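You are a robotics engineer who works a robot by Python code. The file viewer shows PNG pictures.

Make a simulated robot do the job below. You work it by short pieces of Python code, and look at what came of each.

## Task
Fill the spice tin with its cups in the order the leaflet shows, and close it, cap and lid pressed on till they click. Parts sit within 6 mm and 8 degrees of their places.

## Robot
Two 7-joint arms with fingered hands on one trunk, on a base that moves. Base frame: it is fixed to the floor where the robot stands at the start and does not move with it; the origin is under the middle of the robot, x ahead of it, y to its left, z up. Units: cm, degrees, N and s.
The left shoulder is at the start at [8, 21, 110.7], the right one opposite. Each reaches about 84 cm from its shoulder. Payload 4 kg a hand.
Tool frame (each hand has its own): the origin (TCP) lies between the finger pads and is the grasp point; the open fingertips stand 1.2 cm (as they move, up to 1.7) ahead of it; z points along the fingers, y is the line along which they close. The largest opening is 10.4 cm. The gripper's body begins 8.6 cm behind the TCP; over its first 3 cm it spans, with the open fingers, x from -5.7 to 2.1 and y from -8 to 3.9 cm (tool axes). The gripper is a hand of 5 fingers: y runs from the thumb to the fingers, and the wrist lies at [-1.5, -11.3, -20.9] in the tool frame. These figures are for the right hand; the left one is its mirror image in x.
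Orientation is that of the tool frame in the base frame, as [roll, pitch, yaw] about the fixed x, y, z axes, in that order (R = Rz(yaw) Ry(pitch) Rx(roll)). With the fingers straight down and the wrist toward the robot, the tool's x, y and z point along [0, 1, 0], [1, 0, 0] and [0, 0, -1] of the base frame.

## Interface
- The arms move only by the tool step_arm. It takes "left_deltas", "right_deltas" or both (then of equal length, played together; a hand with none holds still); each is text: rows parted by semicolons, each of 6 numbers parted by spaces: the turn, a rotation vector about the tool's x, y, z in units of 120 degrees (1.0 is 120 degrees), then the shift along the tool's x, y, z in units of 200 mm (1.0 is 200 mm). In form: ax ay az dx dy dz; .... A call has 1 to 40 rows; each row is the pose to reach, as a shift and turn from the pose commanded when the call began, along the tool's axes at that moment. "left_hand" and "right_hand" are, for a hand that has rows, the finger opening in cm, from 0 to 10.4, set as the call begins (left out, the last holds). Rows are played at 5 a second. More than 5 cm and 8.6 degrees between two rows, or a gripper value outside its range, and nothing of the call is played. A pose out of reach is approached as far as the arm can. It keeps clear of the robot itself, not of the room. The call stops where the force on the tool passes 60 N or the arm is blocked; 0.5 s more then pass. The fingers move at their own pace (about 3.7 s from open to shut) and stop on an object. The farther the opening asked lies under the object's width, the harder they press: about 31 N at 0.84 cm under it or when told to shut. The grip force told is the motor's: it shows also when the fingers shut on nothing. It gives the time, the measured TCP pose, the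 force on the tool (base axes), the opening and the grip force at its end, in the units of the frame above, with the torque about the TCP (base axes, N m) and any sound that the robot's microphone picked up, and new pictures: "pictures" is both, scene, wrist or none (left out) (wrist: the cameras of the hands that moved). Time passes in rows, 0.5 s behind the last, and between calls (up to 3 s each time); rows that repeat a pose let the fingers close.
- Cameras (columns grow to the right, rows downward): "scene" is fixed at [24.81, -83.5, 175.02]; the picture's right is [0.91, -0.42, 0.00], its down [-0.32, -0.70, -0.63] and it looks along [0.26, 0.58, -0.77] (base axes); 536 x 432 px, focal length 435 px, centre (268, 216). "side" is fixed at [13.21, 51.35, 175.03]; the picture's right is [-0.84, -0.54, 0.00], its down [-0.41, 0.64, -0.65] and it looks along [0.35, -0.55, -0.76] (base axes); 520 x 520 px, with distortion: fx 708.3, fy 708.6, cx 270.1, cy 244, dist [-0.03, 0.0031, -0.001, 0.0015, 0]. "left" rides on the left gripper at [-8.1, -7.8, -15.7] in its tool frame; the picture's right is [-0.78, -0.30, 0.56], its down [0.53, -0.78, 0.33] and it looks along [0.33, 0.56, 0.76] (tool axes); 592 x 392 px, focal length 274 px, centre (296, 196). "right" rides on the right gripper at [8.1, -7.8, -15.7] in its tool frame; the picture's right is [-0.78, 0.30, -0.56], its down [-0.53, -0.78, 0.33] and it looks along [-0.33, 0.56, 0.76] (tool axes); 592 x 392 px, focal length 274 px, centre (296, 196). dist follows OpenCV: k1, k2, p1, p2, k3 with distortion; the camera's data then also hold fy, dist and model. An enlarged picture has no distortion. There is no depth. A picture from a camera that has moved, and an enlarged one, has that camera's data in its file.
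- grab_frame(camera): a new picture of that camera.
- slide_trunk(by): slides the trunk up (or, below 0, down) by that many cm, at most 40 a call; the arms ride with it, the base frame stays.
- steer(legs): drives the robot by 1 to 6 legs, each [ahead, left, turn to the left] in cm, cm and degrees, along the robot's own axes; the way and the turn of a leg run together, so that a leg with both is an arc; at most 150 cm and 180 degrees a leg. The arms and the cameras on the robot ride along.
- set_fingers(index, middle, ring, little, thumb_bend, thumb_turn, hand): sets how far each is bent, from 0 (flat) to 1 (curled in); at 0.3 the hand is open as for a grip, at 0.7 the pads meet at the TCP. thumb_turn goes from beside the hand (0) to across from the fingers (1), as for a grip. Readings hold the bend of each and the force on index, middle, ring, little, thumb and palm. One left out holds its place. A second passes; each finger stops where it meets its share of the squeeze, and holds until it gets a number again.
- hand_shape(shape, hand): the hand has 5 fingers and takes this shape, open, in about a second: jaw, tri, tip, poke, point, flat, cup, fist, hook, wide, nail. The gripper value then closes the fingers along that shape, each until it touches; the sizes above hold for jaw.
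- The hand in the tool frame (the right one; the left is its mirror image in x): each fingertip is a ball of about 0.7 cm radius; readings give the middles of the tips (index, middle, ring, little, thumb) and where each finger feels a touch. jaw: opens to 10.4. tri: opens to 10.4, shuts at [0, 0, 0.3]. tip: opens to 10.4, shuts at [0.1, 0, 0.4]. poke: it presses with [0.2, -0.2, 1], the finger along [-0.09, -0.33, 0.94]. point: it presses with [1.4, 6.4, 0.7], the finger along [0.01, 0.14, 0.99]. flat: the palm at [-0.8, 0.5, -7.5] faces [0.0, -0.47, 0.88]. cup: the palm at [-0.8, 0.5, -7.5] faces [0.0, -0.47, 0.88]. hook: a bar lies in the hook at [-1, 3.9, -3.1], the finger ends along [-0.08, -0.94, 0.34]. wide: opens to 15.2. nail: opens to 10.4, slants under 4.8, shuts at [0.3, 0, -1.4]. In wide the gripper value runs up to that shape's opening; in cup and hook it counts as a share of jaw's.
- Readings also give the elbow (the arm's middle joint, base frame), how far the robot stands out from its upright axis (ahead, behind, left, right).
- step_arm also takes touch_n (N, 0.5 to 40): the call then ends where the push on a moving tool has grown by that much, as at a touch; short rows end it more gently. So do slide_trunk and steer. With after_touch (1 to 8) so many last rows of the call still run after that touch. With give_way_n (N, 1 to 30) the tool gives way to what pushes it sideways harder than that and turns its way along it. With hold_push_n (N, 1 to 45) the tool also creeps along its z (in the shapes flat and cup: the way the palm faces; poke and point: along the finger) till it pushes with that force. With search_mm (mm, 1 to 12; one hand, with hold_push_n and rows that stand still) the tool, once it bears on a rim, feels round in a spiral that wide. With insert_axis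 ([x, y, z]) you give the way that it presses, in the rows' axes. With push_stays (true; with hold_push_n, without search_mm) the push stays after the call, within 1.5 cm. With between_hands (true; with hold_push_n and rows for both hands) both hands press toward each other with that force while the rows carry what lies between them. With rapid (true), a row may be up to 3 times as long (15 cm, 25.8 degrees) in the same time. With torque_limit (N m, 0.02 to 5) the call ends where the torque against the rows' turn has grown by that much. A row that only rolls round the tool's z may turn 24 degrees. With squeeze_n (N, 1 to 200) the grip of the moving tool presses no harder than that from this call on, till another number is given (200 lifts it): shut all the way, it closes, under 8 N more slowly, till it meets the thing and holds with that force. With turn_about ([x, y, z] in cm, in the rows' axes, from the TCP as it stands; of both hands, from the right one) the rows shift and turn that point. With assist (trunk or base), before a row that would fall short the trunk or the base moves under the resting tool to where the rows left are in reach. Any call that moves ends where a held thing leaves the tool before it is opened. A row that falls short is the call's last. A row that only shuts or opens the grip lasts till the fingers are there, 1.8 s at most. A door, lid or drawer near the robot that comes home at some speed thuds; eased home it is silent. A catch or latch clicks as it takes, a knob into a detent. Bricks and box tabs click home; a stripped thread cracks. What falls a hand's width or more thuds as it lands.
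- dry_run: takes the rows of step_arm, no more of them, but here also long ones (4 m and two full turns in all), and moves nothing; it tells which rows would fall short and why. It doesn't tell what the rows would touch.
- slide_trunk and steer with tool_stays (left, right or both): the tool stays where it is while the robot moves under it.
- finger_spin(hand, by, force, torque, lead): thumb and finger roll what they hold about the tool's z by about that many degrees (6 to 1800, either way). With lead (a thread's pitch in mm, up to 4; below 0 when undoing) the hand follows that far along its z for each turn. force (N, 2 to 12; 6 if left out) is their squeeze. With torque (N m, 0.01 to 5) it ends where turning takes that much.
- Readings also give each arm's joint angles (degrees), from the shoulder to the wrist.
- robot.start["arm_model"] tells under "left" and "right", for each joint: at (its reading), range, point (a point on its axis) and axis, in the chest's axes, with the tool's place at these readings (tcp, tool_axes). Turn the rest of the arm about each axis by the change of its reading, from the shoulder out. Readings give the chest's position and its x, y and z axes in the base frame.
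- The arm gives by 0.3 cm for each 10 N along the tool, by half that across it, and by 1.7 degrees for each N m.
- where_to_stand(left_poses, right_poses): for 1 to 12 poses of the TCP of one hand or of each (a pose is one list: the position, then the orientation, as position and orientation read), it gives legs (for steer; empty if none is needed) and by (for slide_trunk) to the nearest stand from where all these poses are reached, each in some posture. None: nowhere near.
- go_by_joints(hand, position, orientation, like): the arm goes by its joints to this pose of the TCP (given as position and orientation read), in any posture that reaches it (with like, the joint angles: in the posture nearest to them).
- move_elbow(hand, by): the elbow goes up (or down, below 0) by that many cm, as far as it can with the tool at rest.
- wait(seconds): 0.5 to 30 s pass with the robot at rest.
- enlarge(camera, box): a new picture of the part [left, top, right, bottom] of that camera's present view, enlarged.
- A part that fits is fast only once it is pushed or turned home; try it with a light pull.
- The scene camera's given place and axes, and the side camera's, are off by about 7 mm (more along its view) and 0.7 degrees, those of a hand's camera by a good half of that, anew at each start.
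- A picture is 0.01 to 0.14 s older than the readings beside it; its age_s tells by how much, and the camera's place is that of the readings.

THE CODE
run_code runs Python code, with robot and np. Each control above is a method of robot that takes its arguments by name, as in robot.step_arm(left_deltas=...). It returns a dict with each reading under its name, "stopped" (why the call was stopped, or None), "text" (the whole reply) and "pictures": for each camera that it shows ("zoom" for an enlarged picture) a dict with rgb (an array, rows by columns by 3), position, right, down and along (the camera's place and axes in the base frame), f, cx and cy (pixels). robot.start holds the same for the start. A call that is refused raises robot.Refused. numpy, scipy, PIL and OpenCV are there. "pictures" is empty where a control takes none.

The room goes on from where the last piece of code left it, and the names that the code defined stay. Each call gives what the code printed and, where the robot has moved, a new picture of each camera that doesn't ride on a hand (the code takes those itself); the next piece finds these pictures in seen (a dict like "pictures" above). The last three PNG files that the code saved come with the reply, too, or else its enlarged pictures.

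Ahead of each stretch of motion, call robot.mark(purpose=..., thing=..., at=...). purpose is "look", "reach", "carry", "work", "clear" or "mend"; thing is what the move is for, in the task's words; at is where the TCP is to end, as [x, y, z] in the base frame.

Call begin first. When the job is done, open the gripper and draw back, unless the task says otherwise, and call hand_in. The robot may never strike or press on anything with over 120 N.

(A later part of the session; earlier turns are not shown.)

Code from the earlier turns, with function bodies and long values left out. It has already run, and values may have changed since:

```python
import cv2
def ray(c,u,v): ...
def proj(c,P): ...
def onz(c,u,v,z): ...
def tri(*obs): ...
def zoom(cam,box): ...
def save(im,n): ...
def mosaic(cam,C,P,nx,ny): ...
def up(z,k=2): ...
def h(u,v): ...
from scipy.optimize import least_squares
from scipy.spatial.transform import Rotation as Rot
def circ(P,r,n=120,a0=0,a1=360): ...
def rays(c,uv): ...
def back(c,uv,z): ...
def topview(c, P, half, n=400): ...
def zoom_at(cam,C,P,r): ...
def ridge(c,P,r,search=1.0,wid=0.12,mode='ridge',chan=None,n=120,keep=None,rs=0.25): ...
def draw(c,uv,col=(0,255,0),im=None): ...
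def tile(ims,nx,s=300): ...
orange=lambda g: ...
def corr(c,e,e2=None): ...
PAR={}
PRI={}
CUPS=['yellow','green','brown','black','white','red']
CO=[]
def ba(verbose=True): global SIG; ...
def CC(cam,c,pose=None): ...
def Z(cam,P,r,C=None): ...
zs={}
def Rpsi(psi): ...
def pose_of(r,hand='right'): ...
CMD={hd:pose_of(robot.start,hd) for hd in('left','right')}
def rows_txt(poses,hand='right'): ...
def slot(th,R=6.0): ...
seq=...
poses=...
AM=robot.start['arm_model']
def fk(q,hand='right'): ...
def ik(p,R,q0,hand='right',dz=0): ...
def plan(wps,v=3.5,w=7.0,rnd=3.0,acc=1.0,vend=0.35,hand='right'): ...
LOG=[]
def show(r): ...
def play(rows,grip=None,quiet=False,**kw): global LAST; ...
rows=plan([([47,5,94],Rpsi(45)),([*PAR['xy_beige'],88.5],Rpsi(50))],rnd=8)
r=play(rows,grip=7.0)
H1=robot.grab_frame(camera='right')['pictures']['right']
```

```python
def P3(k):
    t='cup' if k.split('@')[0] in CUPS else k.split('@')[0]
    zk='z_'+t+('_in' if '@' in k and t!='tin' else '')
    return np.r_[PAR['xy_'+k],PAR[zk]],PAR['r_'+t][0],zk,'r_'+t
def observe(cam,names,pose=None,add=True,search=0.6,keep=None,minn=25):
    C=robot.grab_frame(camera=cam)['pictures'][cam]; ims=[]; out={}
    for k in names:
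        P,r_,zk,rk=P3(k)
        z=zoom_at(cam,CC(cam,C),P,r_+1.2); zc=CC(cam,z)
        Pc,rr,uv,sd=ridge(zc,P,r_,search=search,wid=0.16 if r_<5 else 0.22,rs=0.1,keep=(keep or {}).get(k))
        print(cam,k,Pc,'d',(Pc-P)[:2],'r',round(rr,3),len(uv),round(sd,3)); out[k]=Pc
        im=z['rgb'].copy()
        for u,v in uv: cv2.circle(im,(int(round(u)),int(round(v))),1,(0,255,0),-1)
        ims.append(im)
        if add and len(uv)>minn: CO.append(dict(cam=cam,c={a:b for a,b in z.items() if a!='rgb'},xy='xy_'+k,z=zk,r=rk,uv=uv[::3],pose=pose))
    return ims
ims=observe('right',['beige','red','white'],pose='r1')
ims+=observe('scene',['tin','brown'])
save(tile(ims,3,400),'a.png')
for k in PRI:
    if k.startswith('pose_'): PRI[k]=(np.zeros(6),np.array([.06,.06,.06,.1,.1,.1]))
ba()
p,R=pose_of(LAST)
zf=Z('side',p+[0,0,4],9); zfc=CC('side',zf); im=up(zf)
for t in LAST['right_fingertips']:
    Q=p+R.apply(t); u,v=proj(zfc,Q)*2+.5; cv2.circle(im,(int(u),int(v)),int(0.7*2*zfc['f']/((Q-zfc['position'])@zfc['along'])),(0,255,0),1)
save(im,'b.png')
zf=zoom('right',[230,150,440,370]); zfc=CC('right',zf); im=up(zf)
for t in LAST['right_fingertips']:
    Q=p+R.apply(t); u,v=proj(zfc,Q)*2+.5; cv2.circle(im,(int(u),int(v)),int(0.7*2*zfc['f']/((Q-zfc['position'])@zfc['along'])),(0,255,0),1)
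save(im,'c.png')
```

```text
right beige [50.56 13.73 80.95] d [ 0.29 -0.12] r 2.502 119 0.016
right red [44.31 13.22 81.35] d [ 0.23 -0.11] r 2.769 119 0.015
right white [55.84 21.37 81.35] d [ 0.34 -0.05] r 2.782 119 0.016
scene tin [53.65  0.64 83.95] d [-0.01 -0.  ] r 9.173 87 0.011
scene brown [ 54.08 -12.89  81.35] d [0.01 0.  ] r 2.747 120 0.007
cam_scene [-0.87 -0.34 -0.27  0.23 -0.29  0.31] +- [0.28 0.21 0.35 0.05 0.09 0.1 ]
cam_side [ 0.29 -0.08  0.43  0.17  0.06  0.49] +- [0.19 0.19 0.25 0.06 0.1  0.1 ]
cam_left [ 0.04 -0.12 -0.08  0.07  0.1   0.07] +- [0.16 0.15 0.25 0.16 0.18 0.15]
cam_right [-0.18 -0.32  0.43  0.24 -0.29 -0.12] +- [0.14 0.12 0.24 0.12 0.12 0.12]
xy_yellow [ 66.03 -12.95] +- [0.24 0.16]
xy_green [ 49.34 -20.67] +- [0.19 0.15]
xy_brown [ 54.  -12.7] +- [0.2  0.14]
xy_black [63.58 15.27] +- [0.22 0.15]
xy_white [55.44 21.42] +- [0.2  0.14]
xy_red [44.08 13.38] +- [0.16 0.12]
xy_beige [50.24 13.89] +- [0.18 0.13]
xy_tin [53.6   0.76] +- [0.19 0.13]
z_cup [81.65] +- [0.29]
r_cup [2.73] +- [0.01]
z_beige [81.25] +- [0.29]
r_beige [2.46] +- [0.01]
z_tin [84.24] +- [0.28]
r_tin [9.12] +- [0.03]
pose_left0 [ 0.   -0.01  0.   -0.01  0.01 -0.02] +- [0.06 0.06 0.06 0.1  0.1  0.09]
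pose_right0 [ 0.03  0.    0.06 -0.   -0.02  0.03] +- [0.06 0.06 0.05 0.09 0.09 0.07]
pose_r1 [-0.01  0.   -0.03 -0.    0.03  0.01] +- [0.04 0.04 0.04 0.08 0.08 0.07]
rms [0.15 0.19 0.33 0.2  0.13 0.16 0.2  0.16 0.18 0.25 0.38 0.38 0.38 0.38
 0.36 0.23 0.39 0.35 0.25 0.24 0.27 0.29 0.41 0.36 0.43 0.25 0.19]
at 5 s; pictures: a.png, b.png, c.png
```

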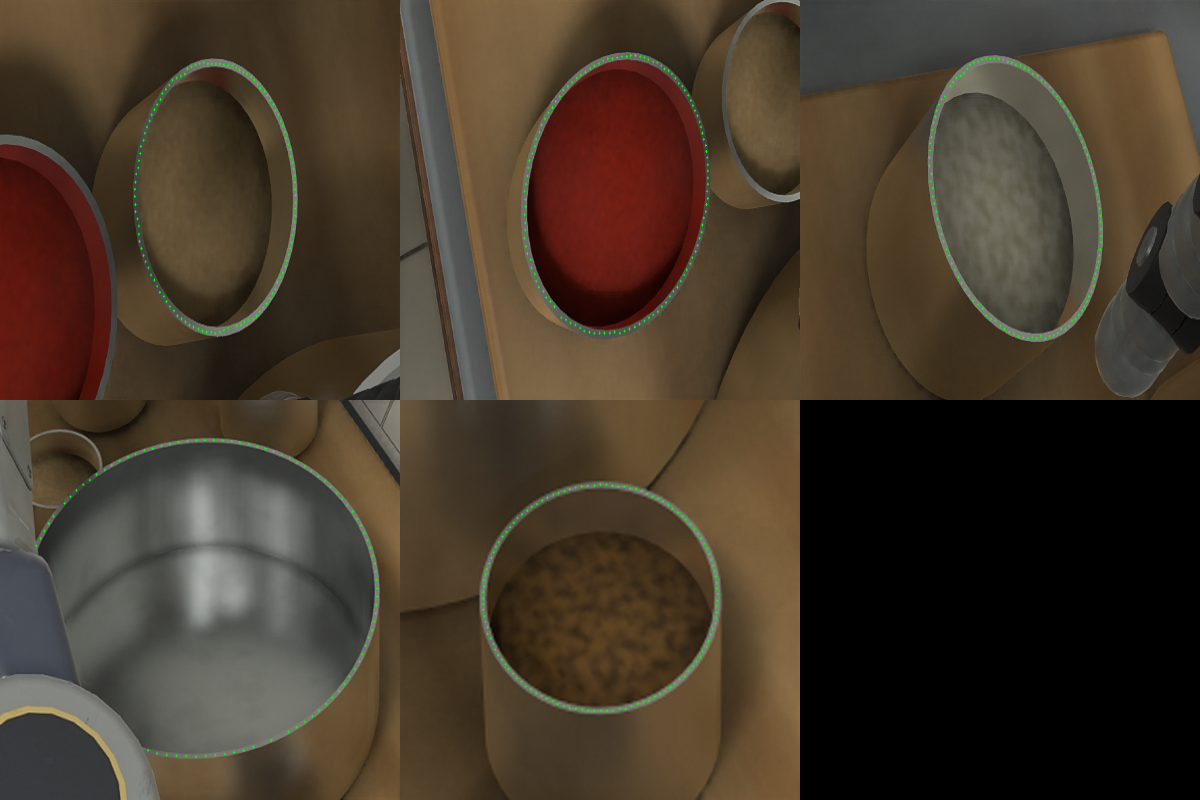

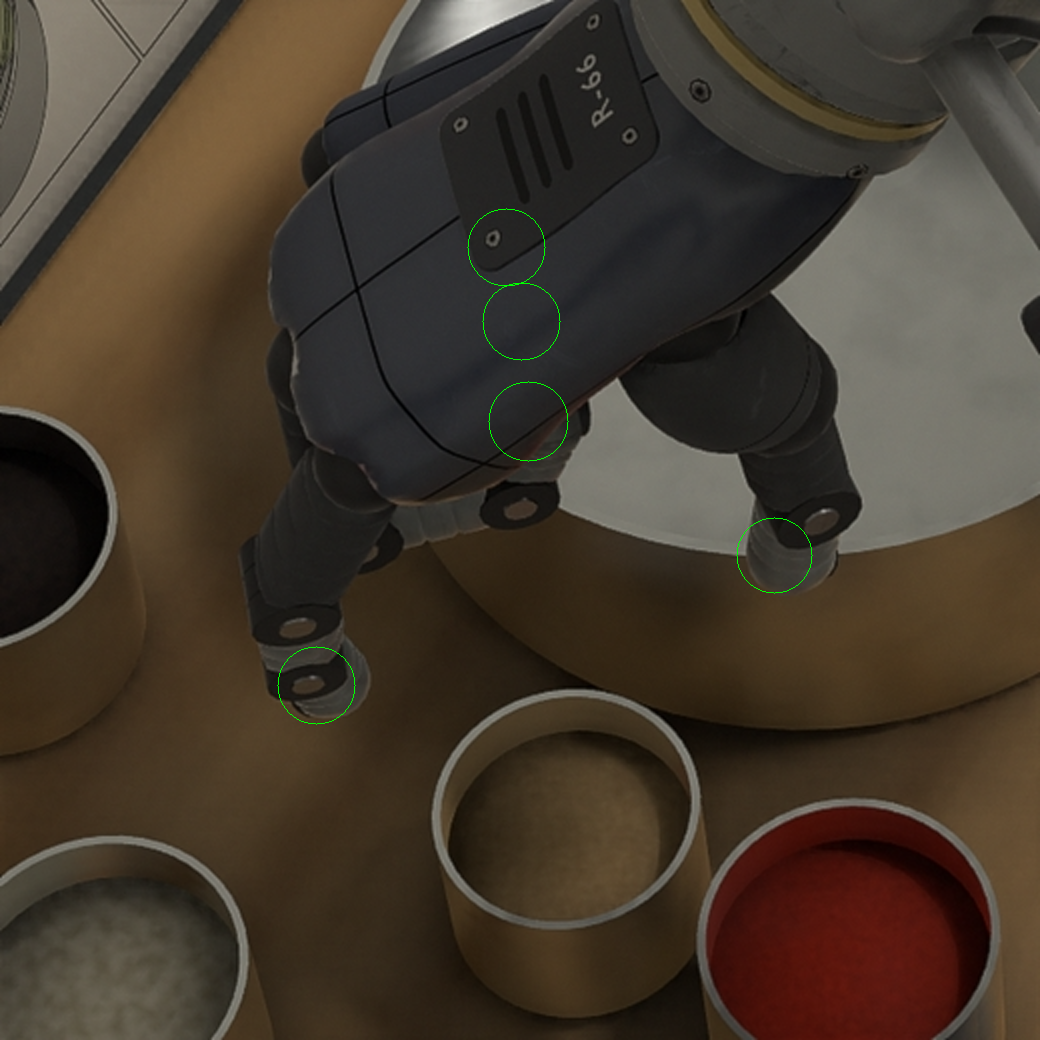

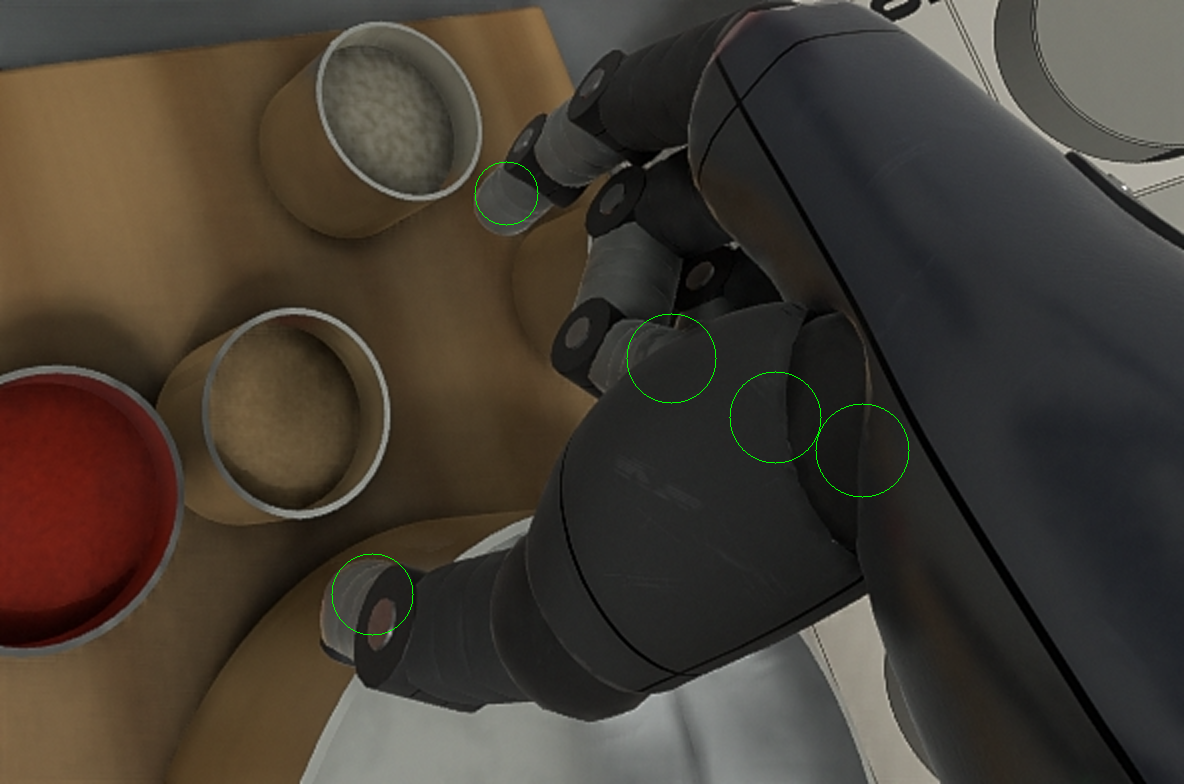

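```python
zs1=Z('side',p+[0,0,4],9); zh1=zf
A_,B_=CC('side',zs1),CC('right',zh1,'r1')
pins={'midDIP':((521,508),(576,332)),'midPIP':((372,548),(612,197)),'idxDIP':((308,684),(527,137)),'idxPIP':((297,628),(593,79)),'thIP':((822,518),(383,619))}
for k,(a,b) in pins.items():
    Q,e=tri((A_,*h(*a)),(B_,*h(*b))); print(k,R.inv().apply(Q-p),np.array(e))
zq=Z('scene',p+[0,0,4],9); zqc=CC('scene',zq); im=up(zq)
for t in LAST['right_fingertips']:
    Q=p+R.apply(t); u,v=proj(zqc,Q)*2+.5; cv2.circle(im,(int(u),int(v)),int(0.7*2*zqc['f']/((Q-zqc['position'])@zqc['along'])),(0,255,0),1)
save(im,'a.png')
# cup heights
ims=[]
for k in['beige','red','white']:
    P,r_,_,_=P3(k); z=Z('side',P-[0,0,2],4.8); zc=CC('side',z); im=up(z)
    for hh,col in[(0,(0,255,0)),(4.0 if k=='beige' else 4.4,(0,255,255))]:
        for u,v in proj(zc,circ(P-[0,0,hh],r_+0.08,60))*2+.5: cv2.circle(im,(int(u),int(v)),2,col,-1)
    ims.append(im)
save(tile(ims,3,600),'b.png')
```

```text
midDIP [-0.21  0.06 -3.16] [0.03 0.03]
midPIP [-0.11  2.73 -3.33] [0.03 0.03]
idxDIP [ 0.92  4.35 -1.34] [0.02 0.02]
idxPIP [ 1.29  4.3  -3.79] [0. 0.]
thIP [ 1.08 -5.02 -2.27] [0.02 0.02]
at 5 s; pictures: a.png, b.png
```

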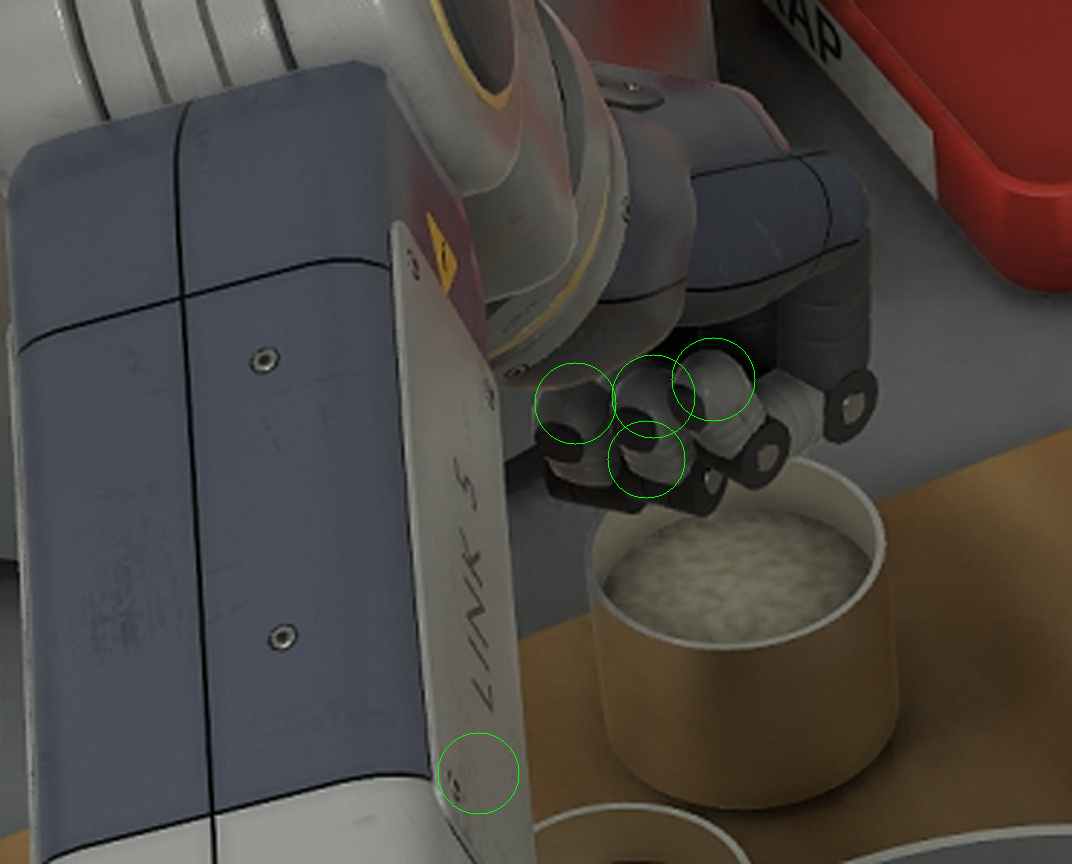

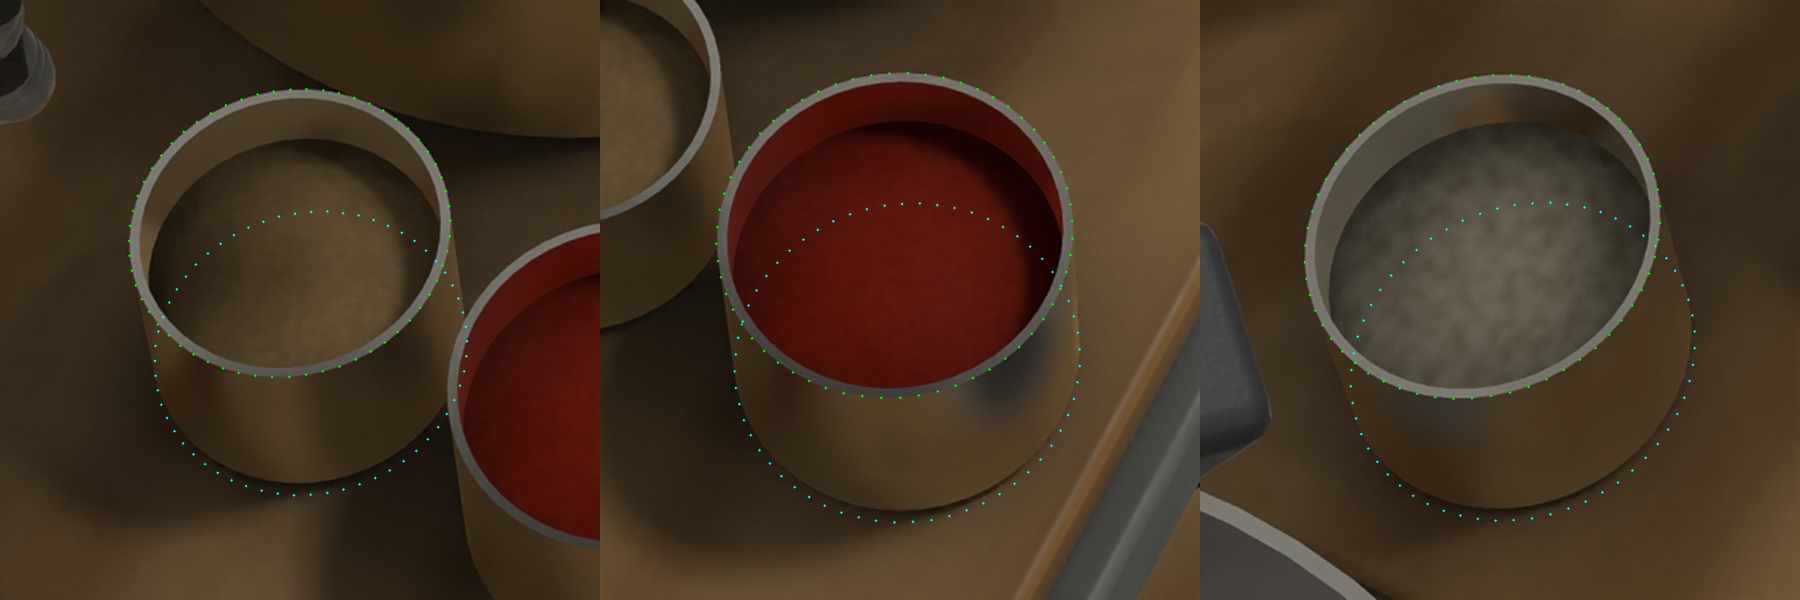

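```python
def tcp_cam():
    c=robot.grab_frame(camera='right')['pictures']['right']
    Rc=np.stack([c['right'],c['down'],c['along']],1)
    return c,Rc
def rebase(g=0.7):
    p,R=pose_of(LAST); c,_=tcp_cam(); pc=c['position']-CMD['right'][1].apply([8.1,-7.8,-15.7])
    m=(p+pc)/2; print('reading',p,'by cam',pc,'cmd',CMD['right'][0])
    CMD['right']=(CMD['right'][0]+g*(m-CMD['right'][0]),CMD['right'][1])
def hold(n): return [CMD['right']]*n
def look(n='a.png',box=(150,130,440,392)):
    z=zoom('right',box); save(up(z),n); return z
rebase(0.9)
r=play(plan([([*PAR['xy_beige'],85],Rpsi(50)),([*PAR['xy_beige'],80.5],Rpsi(50))],v=2.0))
if not r['stopped'] and max(r['right_finger forces'])<1:
    r=play(hold(1),grip=0,squeeze_n=8)
print(r['text'])
z=look(); save(up(Z('side',CMD['right'][0],7)),'b.png')
```

```text
reading [50.01 13.8  88.54] by cam [50.07 13.81 88.48] cmd [50.27 13.85 88.5 ]
t 7.0 stop: None | pos [50.17 13.83 80.38] cmd [50.24 13.89 80.5 ] ori [-179.8, 0.0, 140.0] F [0.3, -0.5, 0.5] T [-0.03, 0.03, 0.02] w 7.18 gf 0.0 ff [0.0, 0.0, 0.1, 0.0, 0.0, 0.1]
  tips [[0.0, 4.2, 0.37], [-0.89, -0.4, -4.78], [-2.45, -0.71, -5.5], [-3.6, -0.79, -6.17], [0.0, -4.28, 0.3]] bend [0.43, 0.93, 0.95, 0.96, 0.41, 1.0]
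   right joints allow a turn about the tool's z of [120.0, -90.0]
t 8.7 stop: None | pos [50.16 13.83 80.43] cmd [50.24 13.89 80.5 ] ori [-179.8, 0.0, 140.0] F [0.4, 0.4, -0.3] T [0.01, 0.0, -0.01] w 4.49 gf 8.1 ff [7.7, 0.0, 0.0, 0.1, 7.7, 0.0]
  tips [[-0.03, 2.81, 0.39], [-0.88, -0.4, -5.13], [-2.5, -0.86, -5.86], [-3.65, -0.71, -6.52], [-0.01, -3.29, 0.32]] bend [0.54, 0.96, 0.98, 0.99, 0.52, 1.0]
   left_mean force [0.0, 0.16, -0.07]
   right_mean force [0.21, 0.21, 0.1]
   right_touch [[-0.02, 2.29, 0.43], None, None, None, [-0.03, -2.68, 0.22]]
   right joints allow a turn about the tool's z of [120.0, -90.0]
clock: 8.7
left_position: [48.94, 45.53, 102.8]
left_orientation: [-179.8, 0.1, 90.0]
left_ft_force: [-0.5, -0.5, -0.3]
left_mean force: [0.0, 0.16, -0.07]
left_wrist_torque: [-0.03, -0.04, -0.01]
left_grip_width: 10.37
left_grip_force: 0.1
left_shape: jaw
left_bend: [0.3, 0.3, 0.3, 0.3, 0.3, 0.97]
left_finger forces: [0.1, 0.1, 0.0, 0.0, 0.0, 0.1]
left_fingertips: [[-0.62, 5.8, 0.28], [1.12, 5.9, 0.42], [2.72, 6.02, -0.01], [4.24, 5.77, -1.92], [-0.01, -5.94, 0.23]]
left_joint angles: [63.0, 71.2, -30.8, 85.8, 56.3, -105.1, -4.5]
left_elbow: [19.56, 46.08, 99.47]
right_position: [50.16, 13.83, 80.43]
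right_orientation: [-179.8, 0.0, 140.0]
right_ft_force: [0.4, 0.4, -0.3]
right_mean force: [0.21, 0.21, 0.1]
right_wrist_torque: [0.01, 0.0, -0.01]
right_grip_width: 4.49
right_grip_force: 8.1
right_shape: tip
right_bend: [0.54, 0.96, 0.98, 0.99, 0.52, 1.0]
right_finger forces: [7.7, 0.0, 0.0, 0.1, 7.7, 0.0]
right_fingertips: [[-0.03, 2.81, 0.39], [-0.88, -0.4, -5.13], [-2.5, -0.86, -5.86], [-3.65, -0.71, -6.52], [-0.01, -3.29, 0.32]]
right_touch: [[-0.02, 2.29, 0.43], -, -, -, [-0.03, -2.68, 0.22]]
right_joint angles: [3.2, 67.6, -80.5, 76.0, 51.8, -58.9, 23.8]
right_elbow: [35.44, -24.45, 98.72]
right joints allow a turn about the tool's z of: [120.0, -90.0]
trunk travel left (down, up): [-48.2, 35.8]
robot x, y, heading: [-0.22, -0.17, 0.1]
stands out: [56.5, 27.0, 52.9, 30.8]
chest position: [0.29, -0.02, 110.75]
chest axes: [[1.0, 0.0, -0.0027], [0.0, 1.0, -0.0015], [0.0027, 0.0015, 1.0]]
at 9 s; pictures: scene, side, a.png, b.png
```

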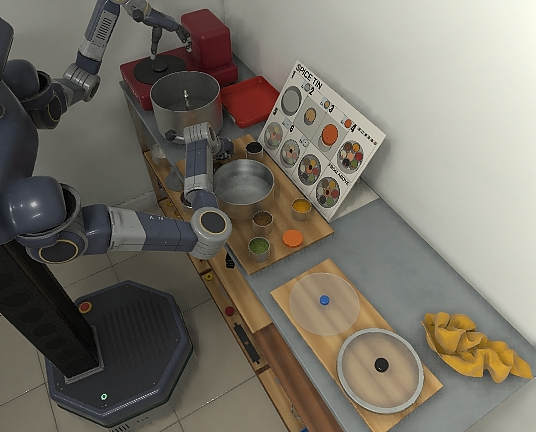

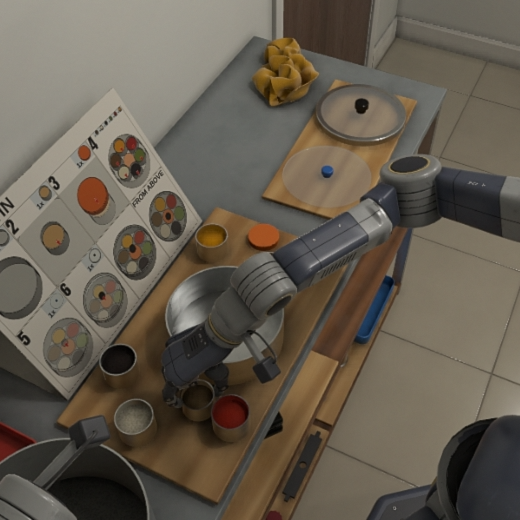

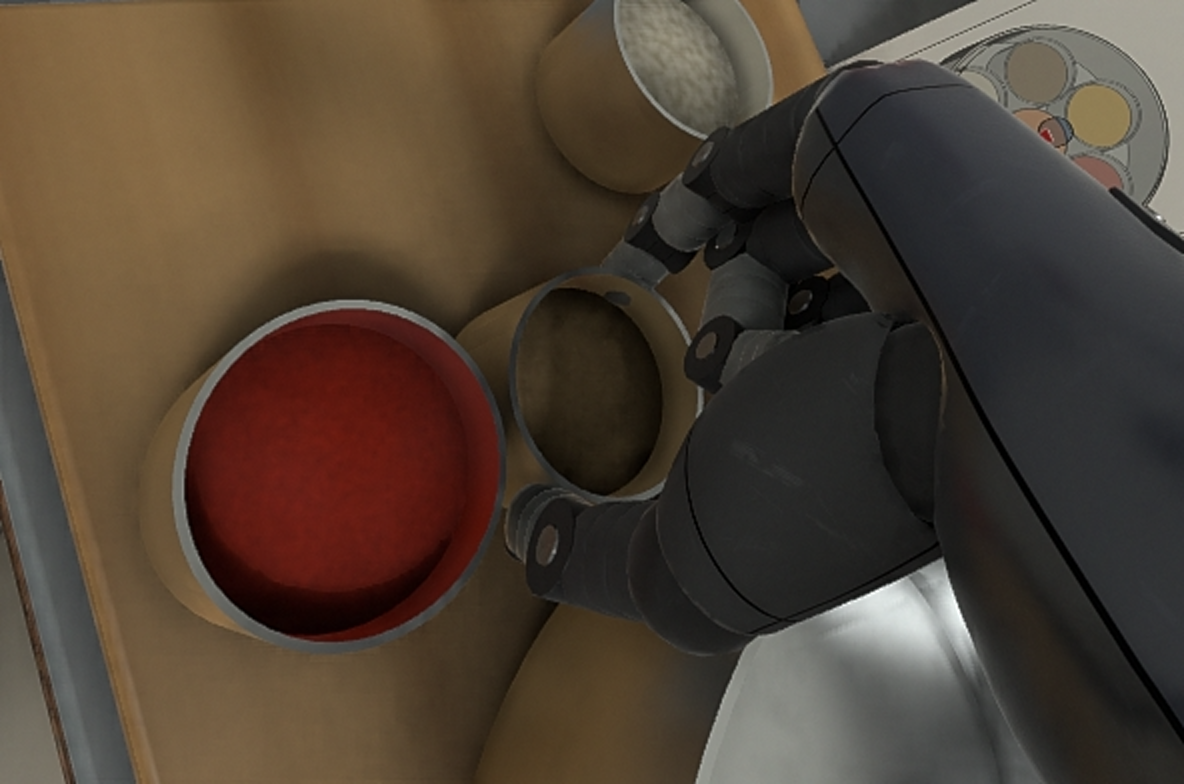

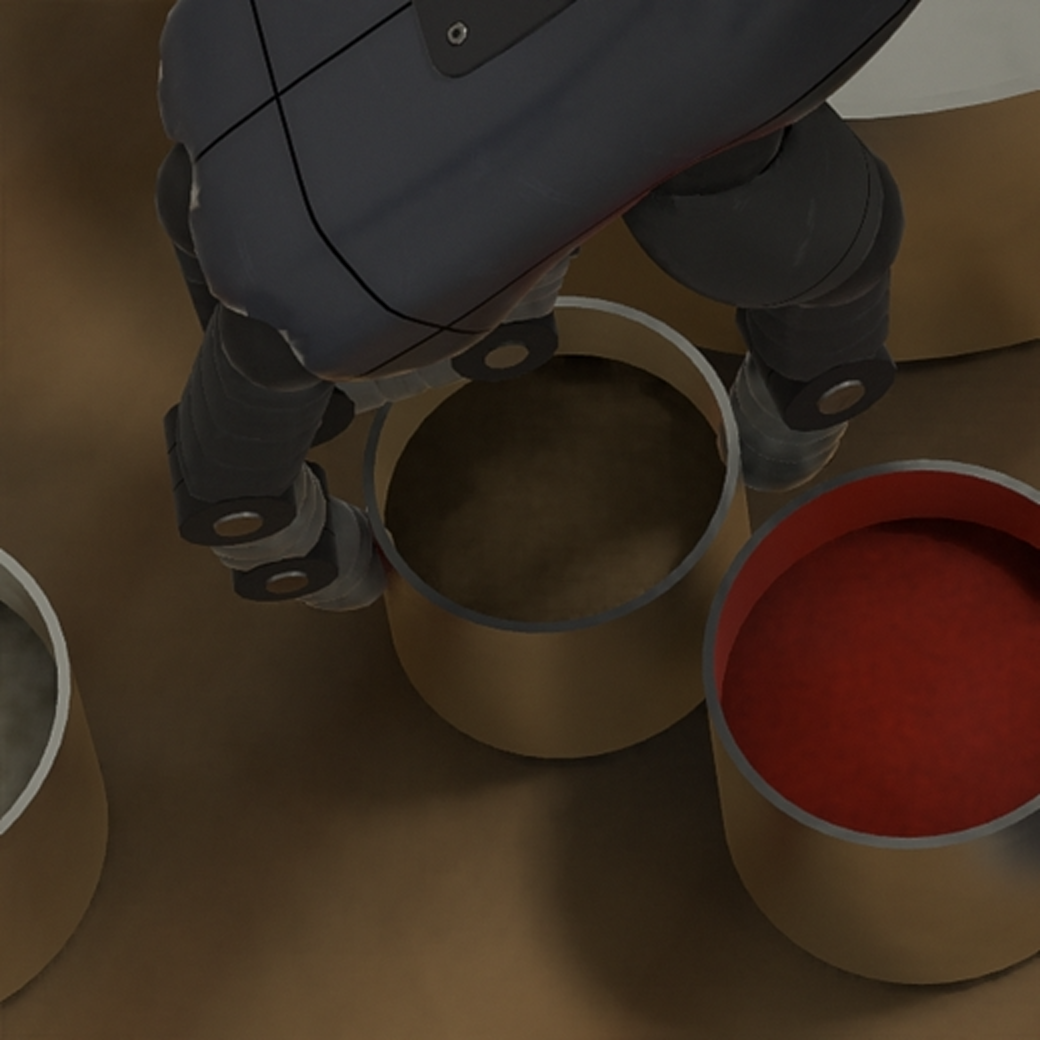

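```python
ims=observe('right',['red','white'],pose='r2')
ba(['cam_right','xy_tin','z_'])
def meas(cam,P,r_,search=0.7,wid=0.16,**kw):
    C=robot.grab_frame(camera=cam)['pictures'][cam]
    z=zoom_at(cam,CC(cam,C),P,r_+1.2); zc=CC(cam,z)
    Pc,rr,uv,sd=ridge(zc,np.array(P,float),r_,search=search,wid=wid,rs=kw.pop('rs',0.1),**kw)
    im=z['rgb'].copy()
    for u,v in uv: cv2.circle(im,(int(round(u)),int(round(v))),1,(0,255,0),-1)
    print(cam,Pc,'r',round(rr,3),len(uv),round(sd,3),'in tool',CMD['right'][1].inv().apply(Pc-CMD['right'][0]))
    return dict(P=Pc,r=rr,uv=uv,z=z,zc=zc,im=im,cam=cam)
m1=meas('side',P3('beige')[0],2.46); m2=meas('right',P3('beige')[0],2.46)
off=CMD['right'][1].inv().apply(m1['P']-CMD['right'][0]); off[2]=0
T=PAR['xy_tin']; Rg=Rpsi(40); goal=np.r_[T,81.5]-Rg.apply(off); print(goal)
robot.mark(purpose='carry',thing='beige centre cup',at=[float(goal[0]),float(goal[1]),80.7])
p0=CMD['right'][0]
rows=plan([([p0[0],p0[1],90],Rpsi(50)),([goal[0],goal[1],90],Rg),(goal,Rg)],v=2.5,rnd=[3,5])
print(np.array([p for p,_ in rows]))
r=play(rows)
m1=meas('side',np.r_[T,PAR['z_beige']+1.0],2.46); m2=meas('right',np.r_[T,PAR['z_beige']+1.0],2.46)
ims=observe('right',['tin'],pose='r3')
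save(tile([m1['im'],m2['im']]+ims,3,500),'b.png'); z=look()
```

```text
right red [44.01 13.55 81.65] d [-0.07  0.17] r 2.707 116 0.013
right white [55.3  21.54 81.65] d [-0.15  0.12] r 2.719 91 0.016
cam_right [-0.15 -0.27  0.48  0.23 -0.33 -0.11] +- [0.13 0.12 0.23 0.11 0.1  0.12]
xy_tin [53.66  0.76] +- [0.17 0.13]
z_cup [81.5] +- [0.26]
z_beige [81.1] +- [0.26]
z_tin [84.09] +- [0.26]
rms [0.15 0.19 0.33 0.2  0.13 0.16 0.2  0.17 0.18 0.25 0.38 0.38 0.38 0.38
 0.36 0.23 0.39 0.35 0.25 0.24 0.27 0.29 0.42 0.35 0.43 0.25 0.19 0.33
 0.35]
side [49.97 13.57 81.1 ] r 2.459 83 0.02 in tool [-0.   -0.41 -0.6 ]
right [49.96 13.66 81.1 ] r 2.455 70 0.018 in tool [ 0.07 -0.35 -0.6 ]
[53.97  1.03 81.5 ]
[[50.24 13.89 81.06]
 [50.24 13.89 82.56]
 [50.24 13.89 84.91]
 [50.24 13.87 87.25]
 [50.48 13.07 89.37]
 [51.09 10.95 90.  ]
 [51.74  8.7  90.  ]
 [52.4   6.45 90.  ]
 [53.05  4.21 89.85]
 [53.62  2.24 88.78]
 [53.92  1.2  86.74]
 [53.97  1.03 84.45]
 [53.97  1.03 82.81]
 [53.97  1.03 81.83]
 [53.97  1.03 81.5 ]]
t 12.2 stop: None | pos [53.99  1.11 81.37] cmd [53.97  1.03 81.5 ] ori [-179.8, -0.1, 129.9] F [-0.8, 0.0, -0.3] T [0.0, 0.03, 0.0] w 4.43 gf 7.7 ff [7.4, 0.0, 0.1, 0.1, 7.6, 0.1]
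  tips [[-0.03, 2.81, 0.39], [-0.88, -0.27, -5.84], [-2.56, -0.53, -6.57], [-3.72, -0.58, -7.01], [-0.01, -3.29, 0.32]] bend [0.54, 1.0, 1.0, 1.0, 0.52, 1.0]
   right_touch [[0.0, 2.23, 0.38], None, None, None, [-0.02, -2.7, 0.25]]
   right joints allow a turn about the tool's z of [150.0, -110.0]
side [53.67  0.86 82.1 ] r 2.535 46 0.02 in tool [ 0.06 -0.34 -0.6 ]
right [53.54  0.81 82.1 ] r 2.489 43 0.019 in tool [ 0.11 -0.47 -0.6 ]
right tin [53.57  0.79 84.09] d [-0.09  0.03] r 9.034 52 0.012
at 12 s; pictures: scene, side, b.png, a.png
```

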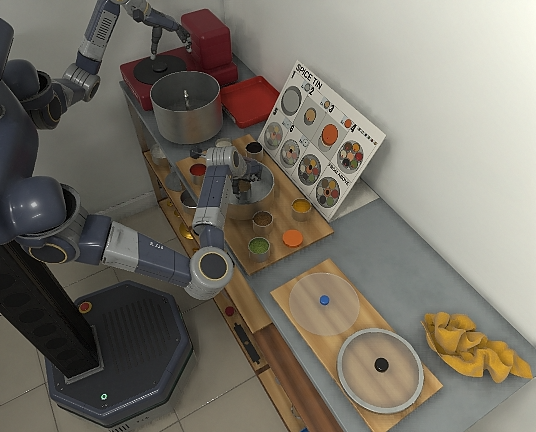

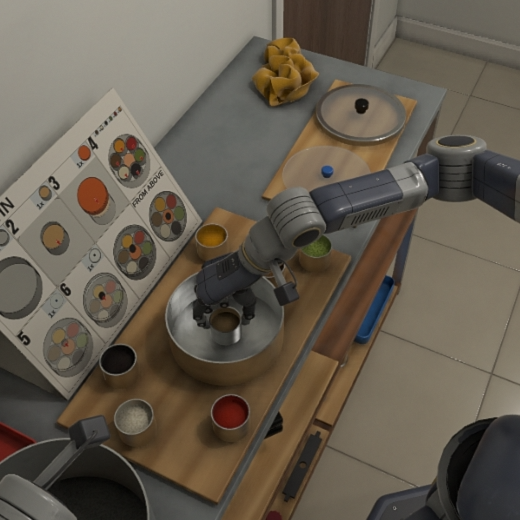

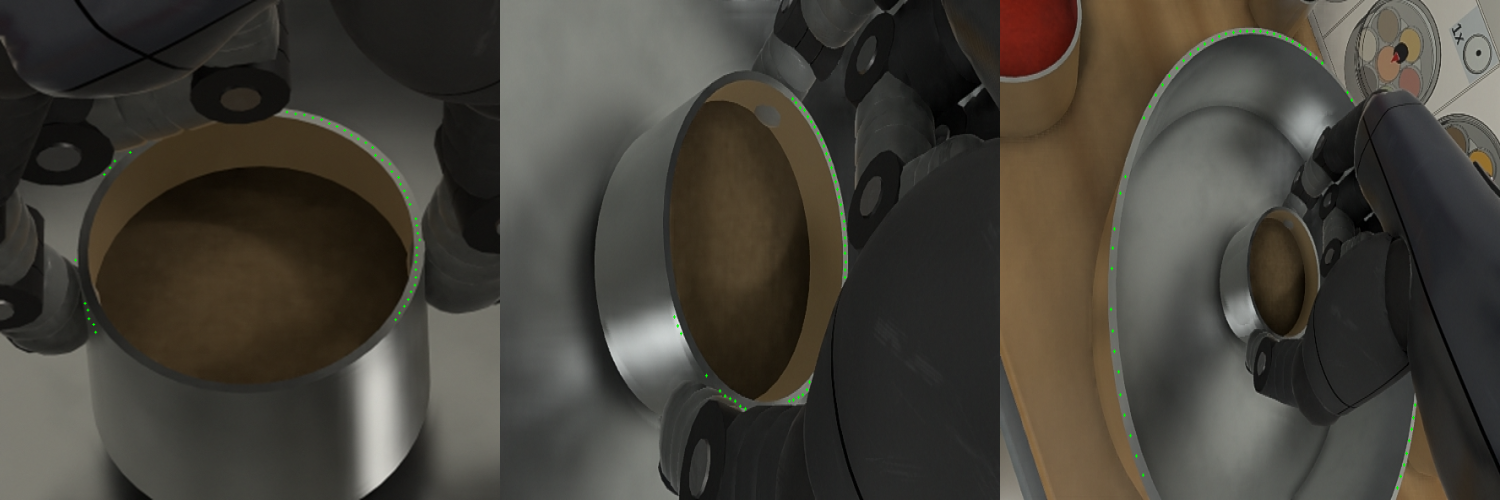

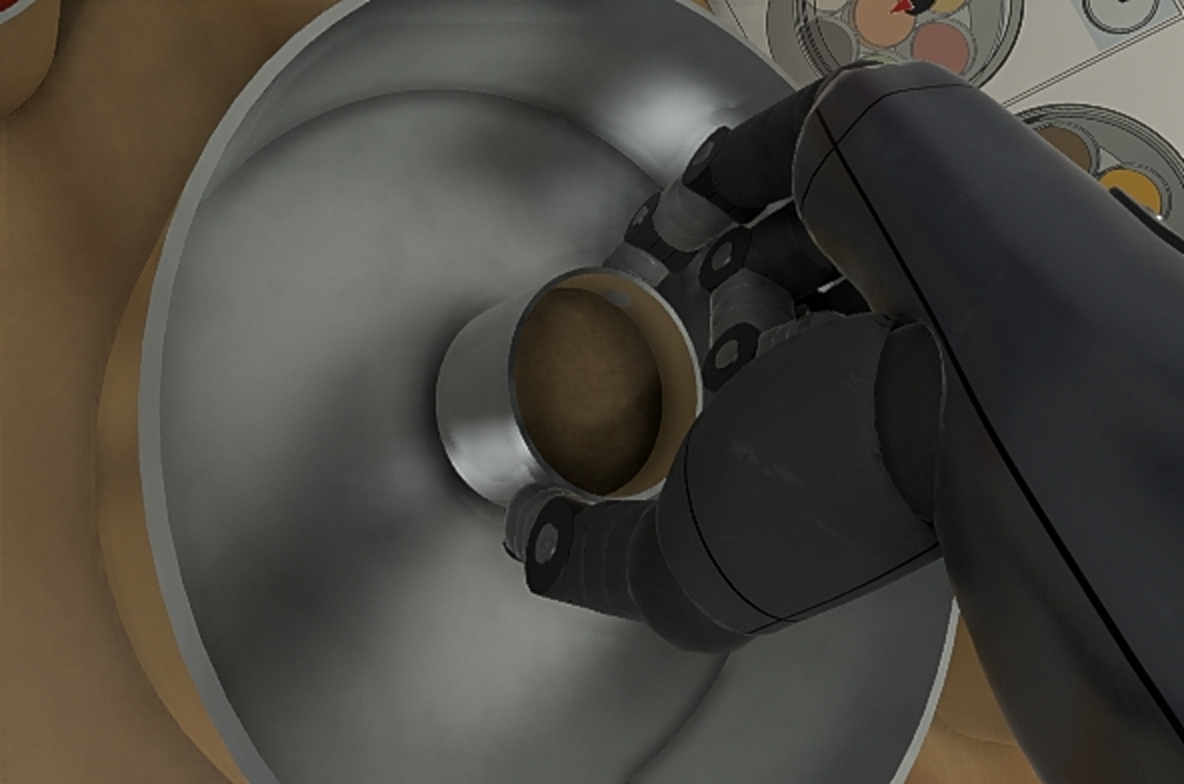

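```python
p0,R0=CMD['right']
r=play([(np.r_[p0[0],p0[1]-0.04,z],R0) for z in (81.15,80.9,80.75,80.68,80.68,80.68)],touch_n=3)
```

```text
t 13.6 stop: stopped in row 4 (right hand): the force on the tool changed by as much as was asked; the commanded pose now lies on the row's line, as far along as the tool got | pos [54.01  1.09 80.84] cmd [54.01  1.09 80.84] ori [-179.8, -0.2, 129.9] F [-0.4, -0.4, -0.4] T [0.0, 0.03, 0.03] w 4.46 gf 8.3 ff [8.2, 0.0, 0.0, 0.1, 8.2, 0.0]
  tips [[-0.03, 2.81, 0.39], [-0.88, -0.27, -5.84], [-2.56, -0.53, -6.57], [-3.72, -0.58, -7.01], [0.03, -3.12, 0.26]] bend [0.53, 1.0, 1.0, 1.0, 0.53, 1.0]
   right_touch [[0.04, 2.42, 0.4], None, None, None, [-0.01, -2.7, 0.27]]
   right joints allow a turn about the tool's z of [150.0, -110.0]
   stopped in row 4 (right hand) the force on the tool changed by as much as was asked; the commanded pose now lies on the row's line, as far along as the tool got
at 14 s; pictures: scene, side
```

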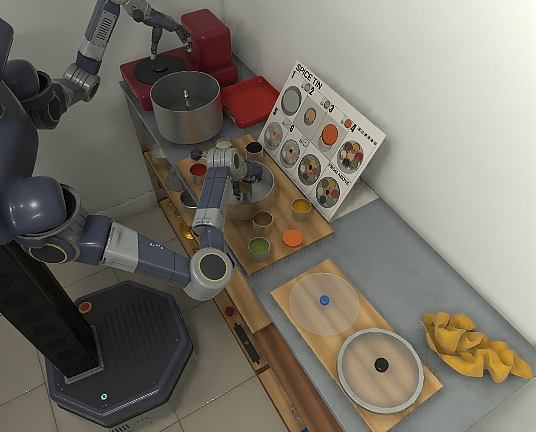

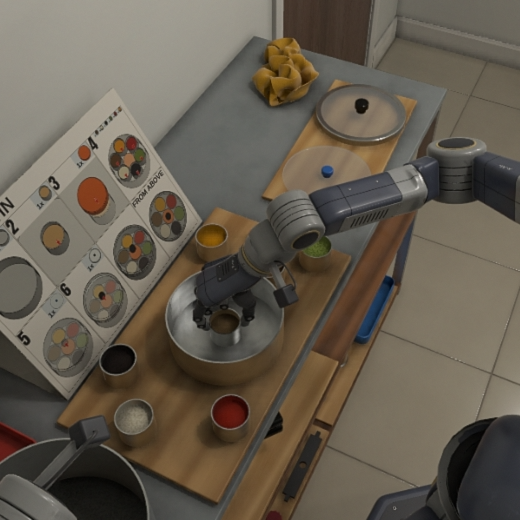

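```python
sat=lambda g:100*(g.max(-1)-g.min(-1))/(g.max(-1)+10)
zin=PAR['z_beige'][0]+0.35
m1=meas('side',np.r_[T,zin],2.38,mode='fall',chan=sat,wid=0.08); m2=meas('right',np.r_[T,zin],2.38,mode='fall',chan=sat,wid=0.08)
print(T)
# cap from the start pictures
def capfit(zc,P):
    return ridge(zc,np.array(P,float),2.8,search=0.6,wid=0.08,mode='fall',chan=orange,rs=0.1)
def cyl_sil(c,xy,zt,zb,r_,n=200):
    uv=np.vstack([proj(c,circ([*xy,zt],r_,n)),proj(c,circ([*xy,zb],r_,n))]); return uv
def sil_pts(c,mask):
    n,lab,st,_=cv2.connectedComponentsWithStats(mask.astype(np.uint8)); i=1+st[1:,4].argmax()
    cs,_=cv2.findContours((lab==i).astype(np.uint8),cv2.RETR_EXTERNAL,cv2.CHAIN_APPROX_NONE); return cs[0][:,0].astype(float)
DIRS=np.stack([np.cos(np.radians(np.arange(0,360,10))),np.sin(np.radians(np.arange(0,360,10)))],1)
def fit_cyl(views,x0,dirs=None):
    def f(x):
        res=[]
        for j,(c,pts) in enumerate(views):
            D=DIRS if dirs is None or dirs[j] is None else DIRS[dirs[j]]
            sc=((np.r_[x[:2],x[2]]-c['position'])@c['along'])/c['f']
            res.append(((cyl_sil(c,x[:2],x[2],x[2]-x[3],x[4])@D.T).max(0)-(pts@D.T).max(0)-0.3)*sc)
        return np.concatenate(res)
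    s=least_squares(f,x0,loss='soft_l1',f_scale=0.02); return s.x,s.fun.std()
omask=lambda g:(g[...,0].astype(float)>1.62*g[...,1])&(g[...,0]>40)
views=[(CC(c,zs['cap',c]),sil_pts(None,omask(cv2.GaussianBlur(zs['cap',c]['rgb'],(3,3),0)))) for c in('scene','side')]
CAP,e=fit_cyl(views,[59.9,-20.2,78.3,1.2,2.8]); print(CAP,e)
save(tile([m1['im'],m2['im'],draw(*views[0]),draw(*views[1])],2,520),'b.png')
```

```text
side [53.82  0.74 81.45] r 2.383 106 0.007 in tool [-0.15 -0.37 -0.61]
right [53.72  0.82 81.45] r 2.375 111 0.008 in tool [-0.02 -0.4  -0.61]
[53.66  0.76]
[ 59.84 -20.14  78.4    1.11   2.82] 0.007302062324040394
at 14 s; pictures: b.png
```

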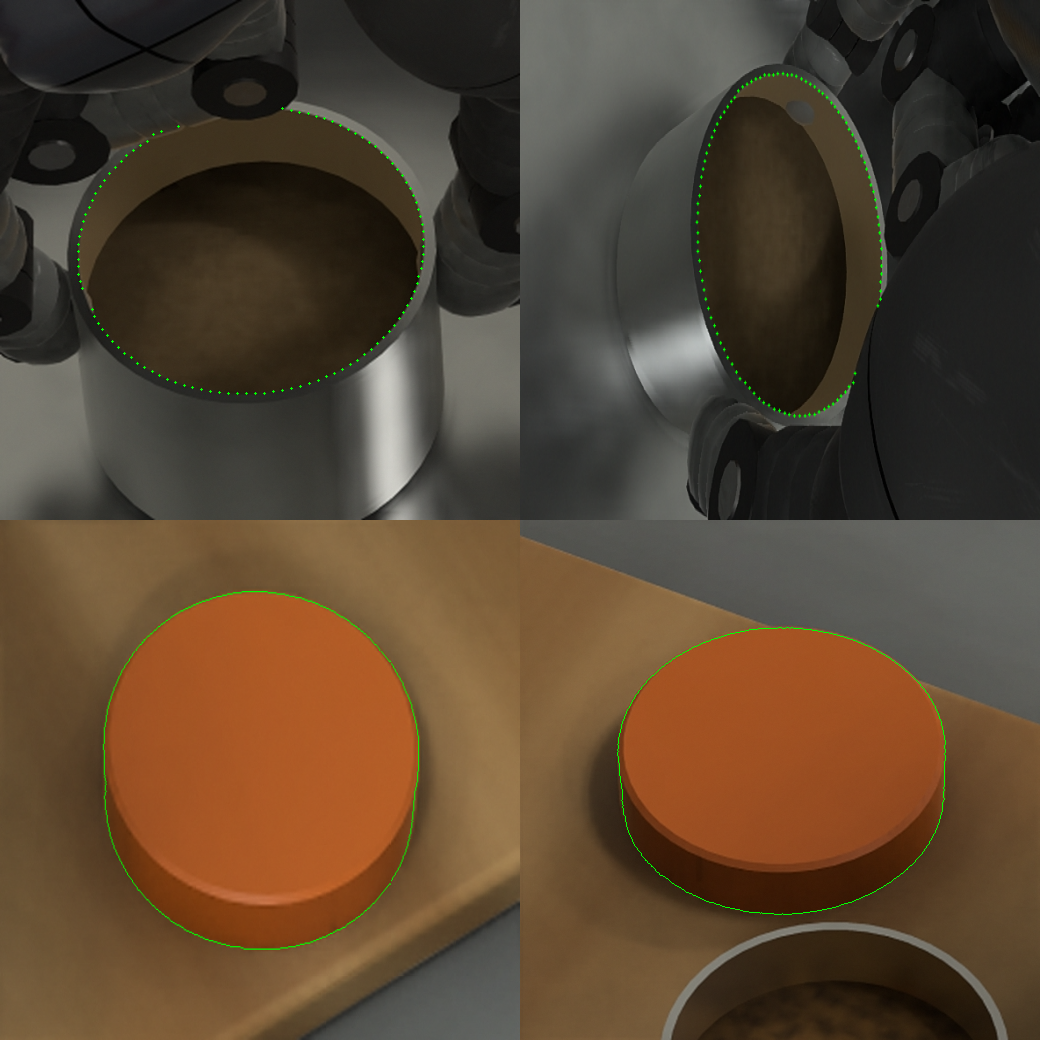

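```python
p0,R0=CMD['right']
robot.mark(purpose='clear',thing='beige centre cup',at=[float(v) for v in p0])
r=play(hold(1),grip=7.2)
robot.mark(purpose='reach',thing='orange cap',at=[float(CAP[0]),float(CAP[1]),78.5])
Rg=Rpsi(15); goal=np.r_[CAP[:2],80.5]-Rg.apply([0,-0.15,0])
rows=plan([([p0[0],p0[1],88.5],R0),([goal[0],goal[1],88.5],Rg),(goal,Rg)],v=3.2,rnd=[4,6])
r=play(rows)
ims=observe('right',['brown','yellow','green'],pose='r4')
PAR['xy_beige@']=m1['P'][:2].copy(); PAR['z_beige_in']=np.array([zin])
ims+=observe('side',['beige@','tin']); ims+=observe('scene',['beige@'],add=False)
save(tile(ims,3,400),'b.png'); z=look()
```

```text
t 15.3 stop: None | pos [54.02  1.1  80.84] cmd [54.01  1.09 80.84] ori [-179.8, -0.2, 129.9] F [0.0, -0.1, 0.2] T [0.0, 0.05, -0.04] w 7.03 gf 0.0 ff [0.1, 0.0, 0.0, 0.0, 0.0, 0.0]
  tips [[-0.03, 4.18, 0.46], [-0.88, -0.41, -4.68], [-2.47, -0.64, -5.61], [-3.72, -0.92, -6.18], [-0.06, -4.38, 0.25]] bend [0.42, 0.93, 0.96, 0.97, 0.43, 1.0]
   left_mean force [-0.05, -0.01, 0.07]
   right_mean force [0.07, 0.17, -0.04]
   right joints allow a turn about the tool's z of [150.0, -110.0]
t 19.2 stop: None | pos [ 59.89 -20.25  80.51] cmd [ 59.99 -20.1   80.5 ] ori [-179.8, 0.2, 105.2] F [-0.8, -1.1, -0.3] T [0.03, -0.01, 0.01] w 7.03 gf 0.1 ff [0.1, 0.0, 0.1, 0.0, 0.1, 0.0]
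  tips [[-0.03, 4.18, 0.46], [-0.88, -0.41, -4.68], [-2.47, -0.64, -5.61], [-3.72, -0.92, -6.18], [-0.06, -4.38, 0.25]] bend [0.42, 0.93, 0.95, 0.97, 0.43, 1.0]
   right joints allow a turn about the tool's z of [140.0, -100.0]
right brown [ 53.92 -12.63  81.5 ] d [-0.13  0.1 ] r 2.72 120 0.017
right yellow [ 65.89 -12.87  81.5 ] d [-0.22  0.11] r 2.718 82 0.012
right green [ 49.2  -20.62  81.5 ] d [-0.18  0.1 ] r 2.791 27 0.018
side beige@ [53.81  0.74 81.45] d [-0.01  0.01] r 2.471 110 0.021
side tin [53.66  0.76 84.09] d [0.01 0.  ] r 9.15 110 0.01
scene beige@ [53.83  0.81 81.45] d [0.   0.07] r 2.468 55 0.009
at 19 s; pictures: scene, side, b.png, a.png
```

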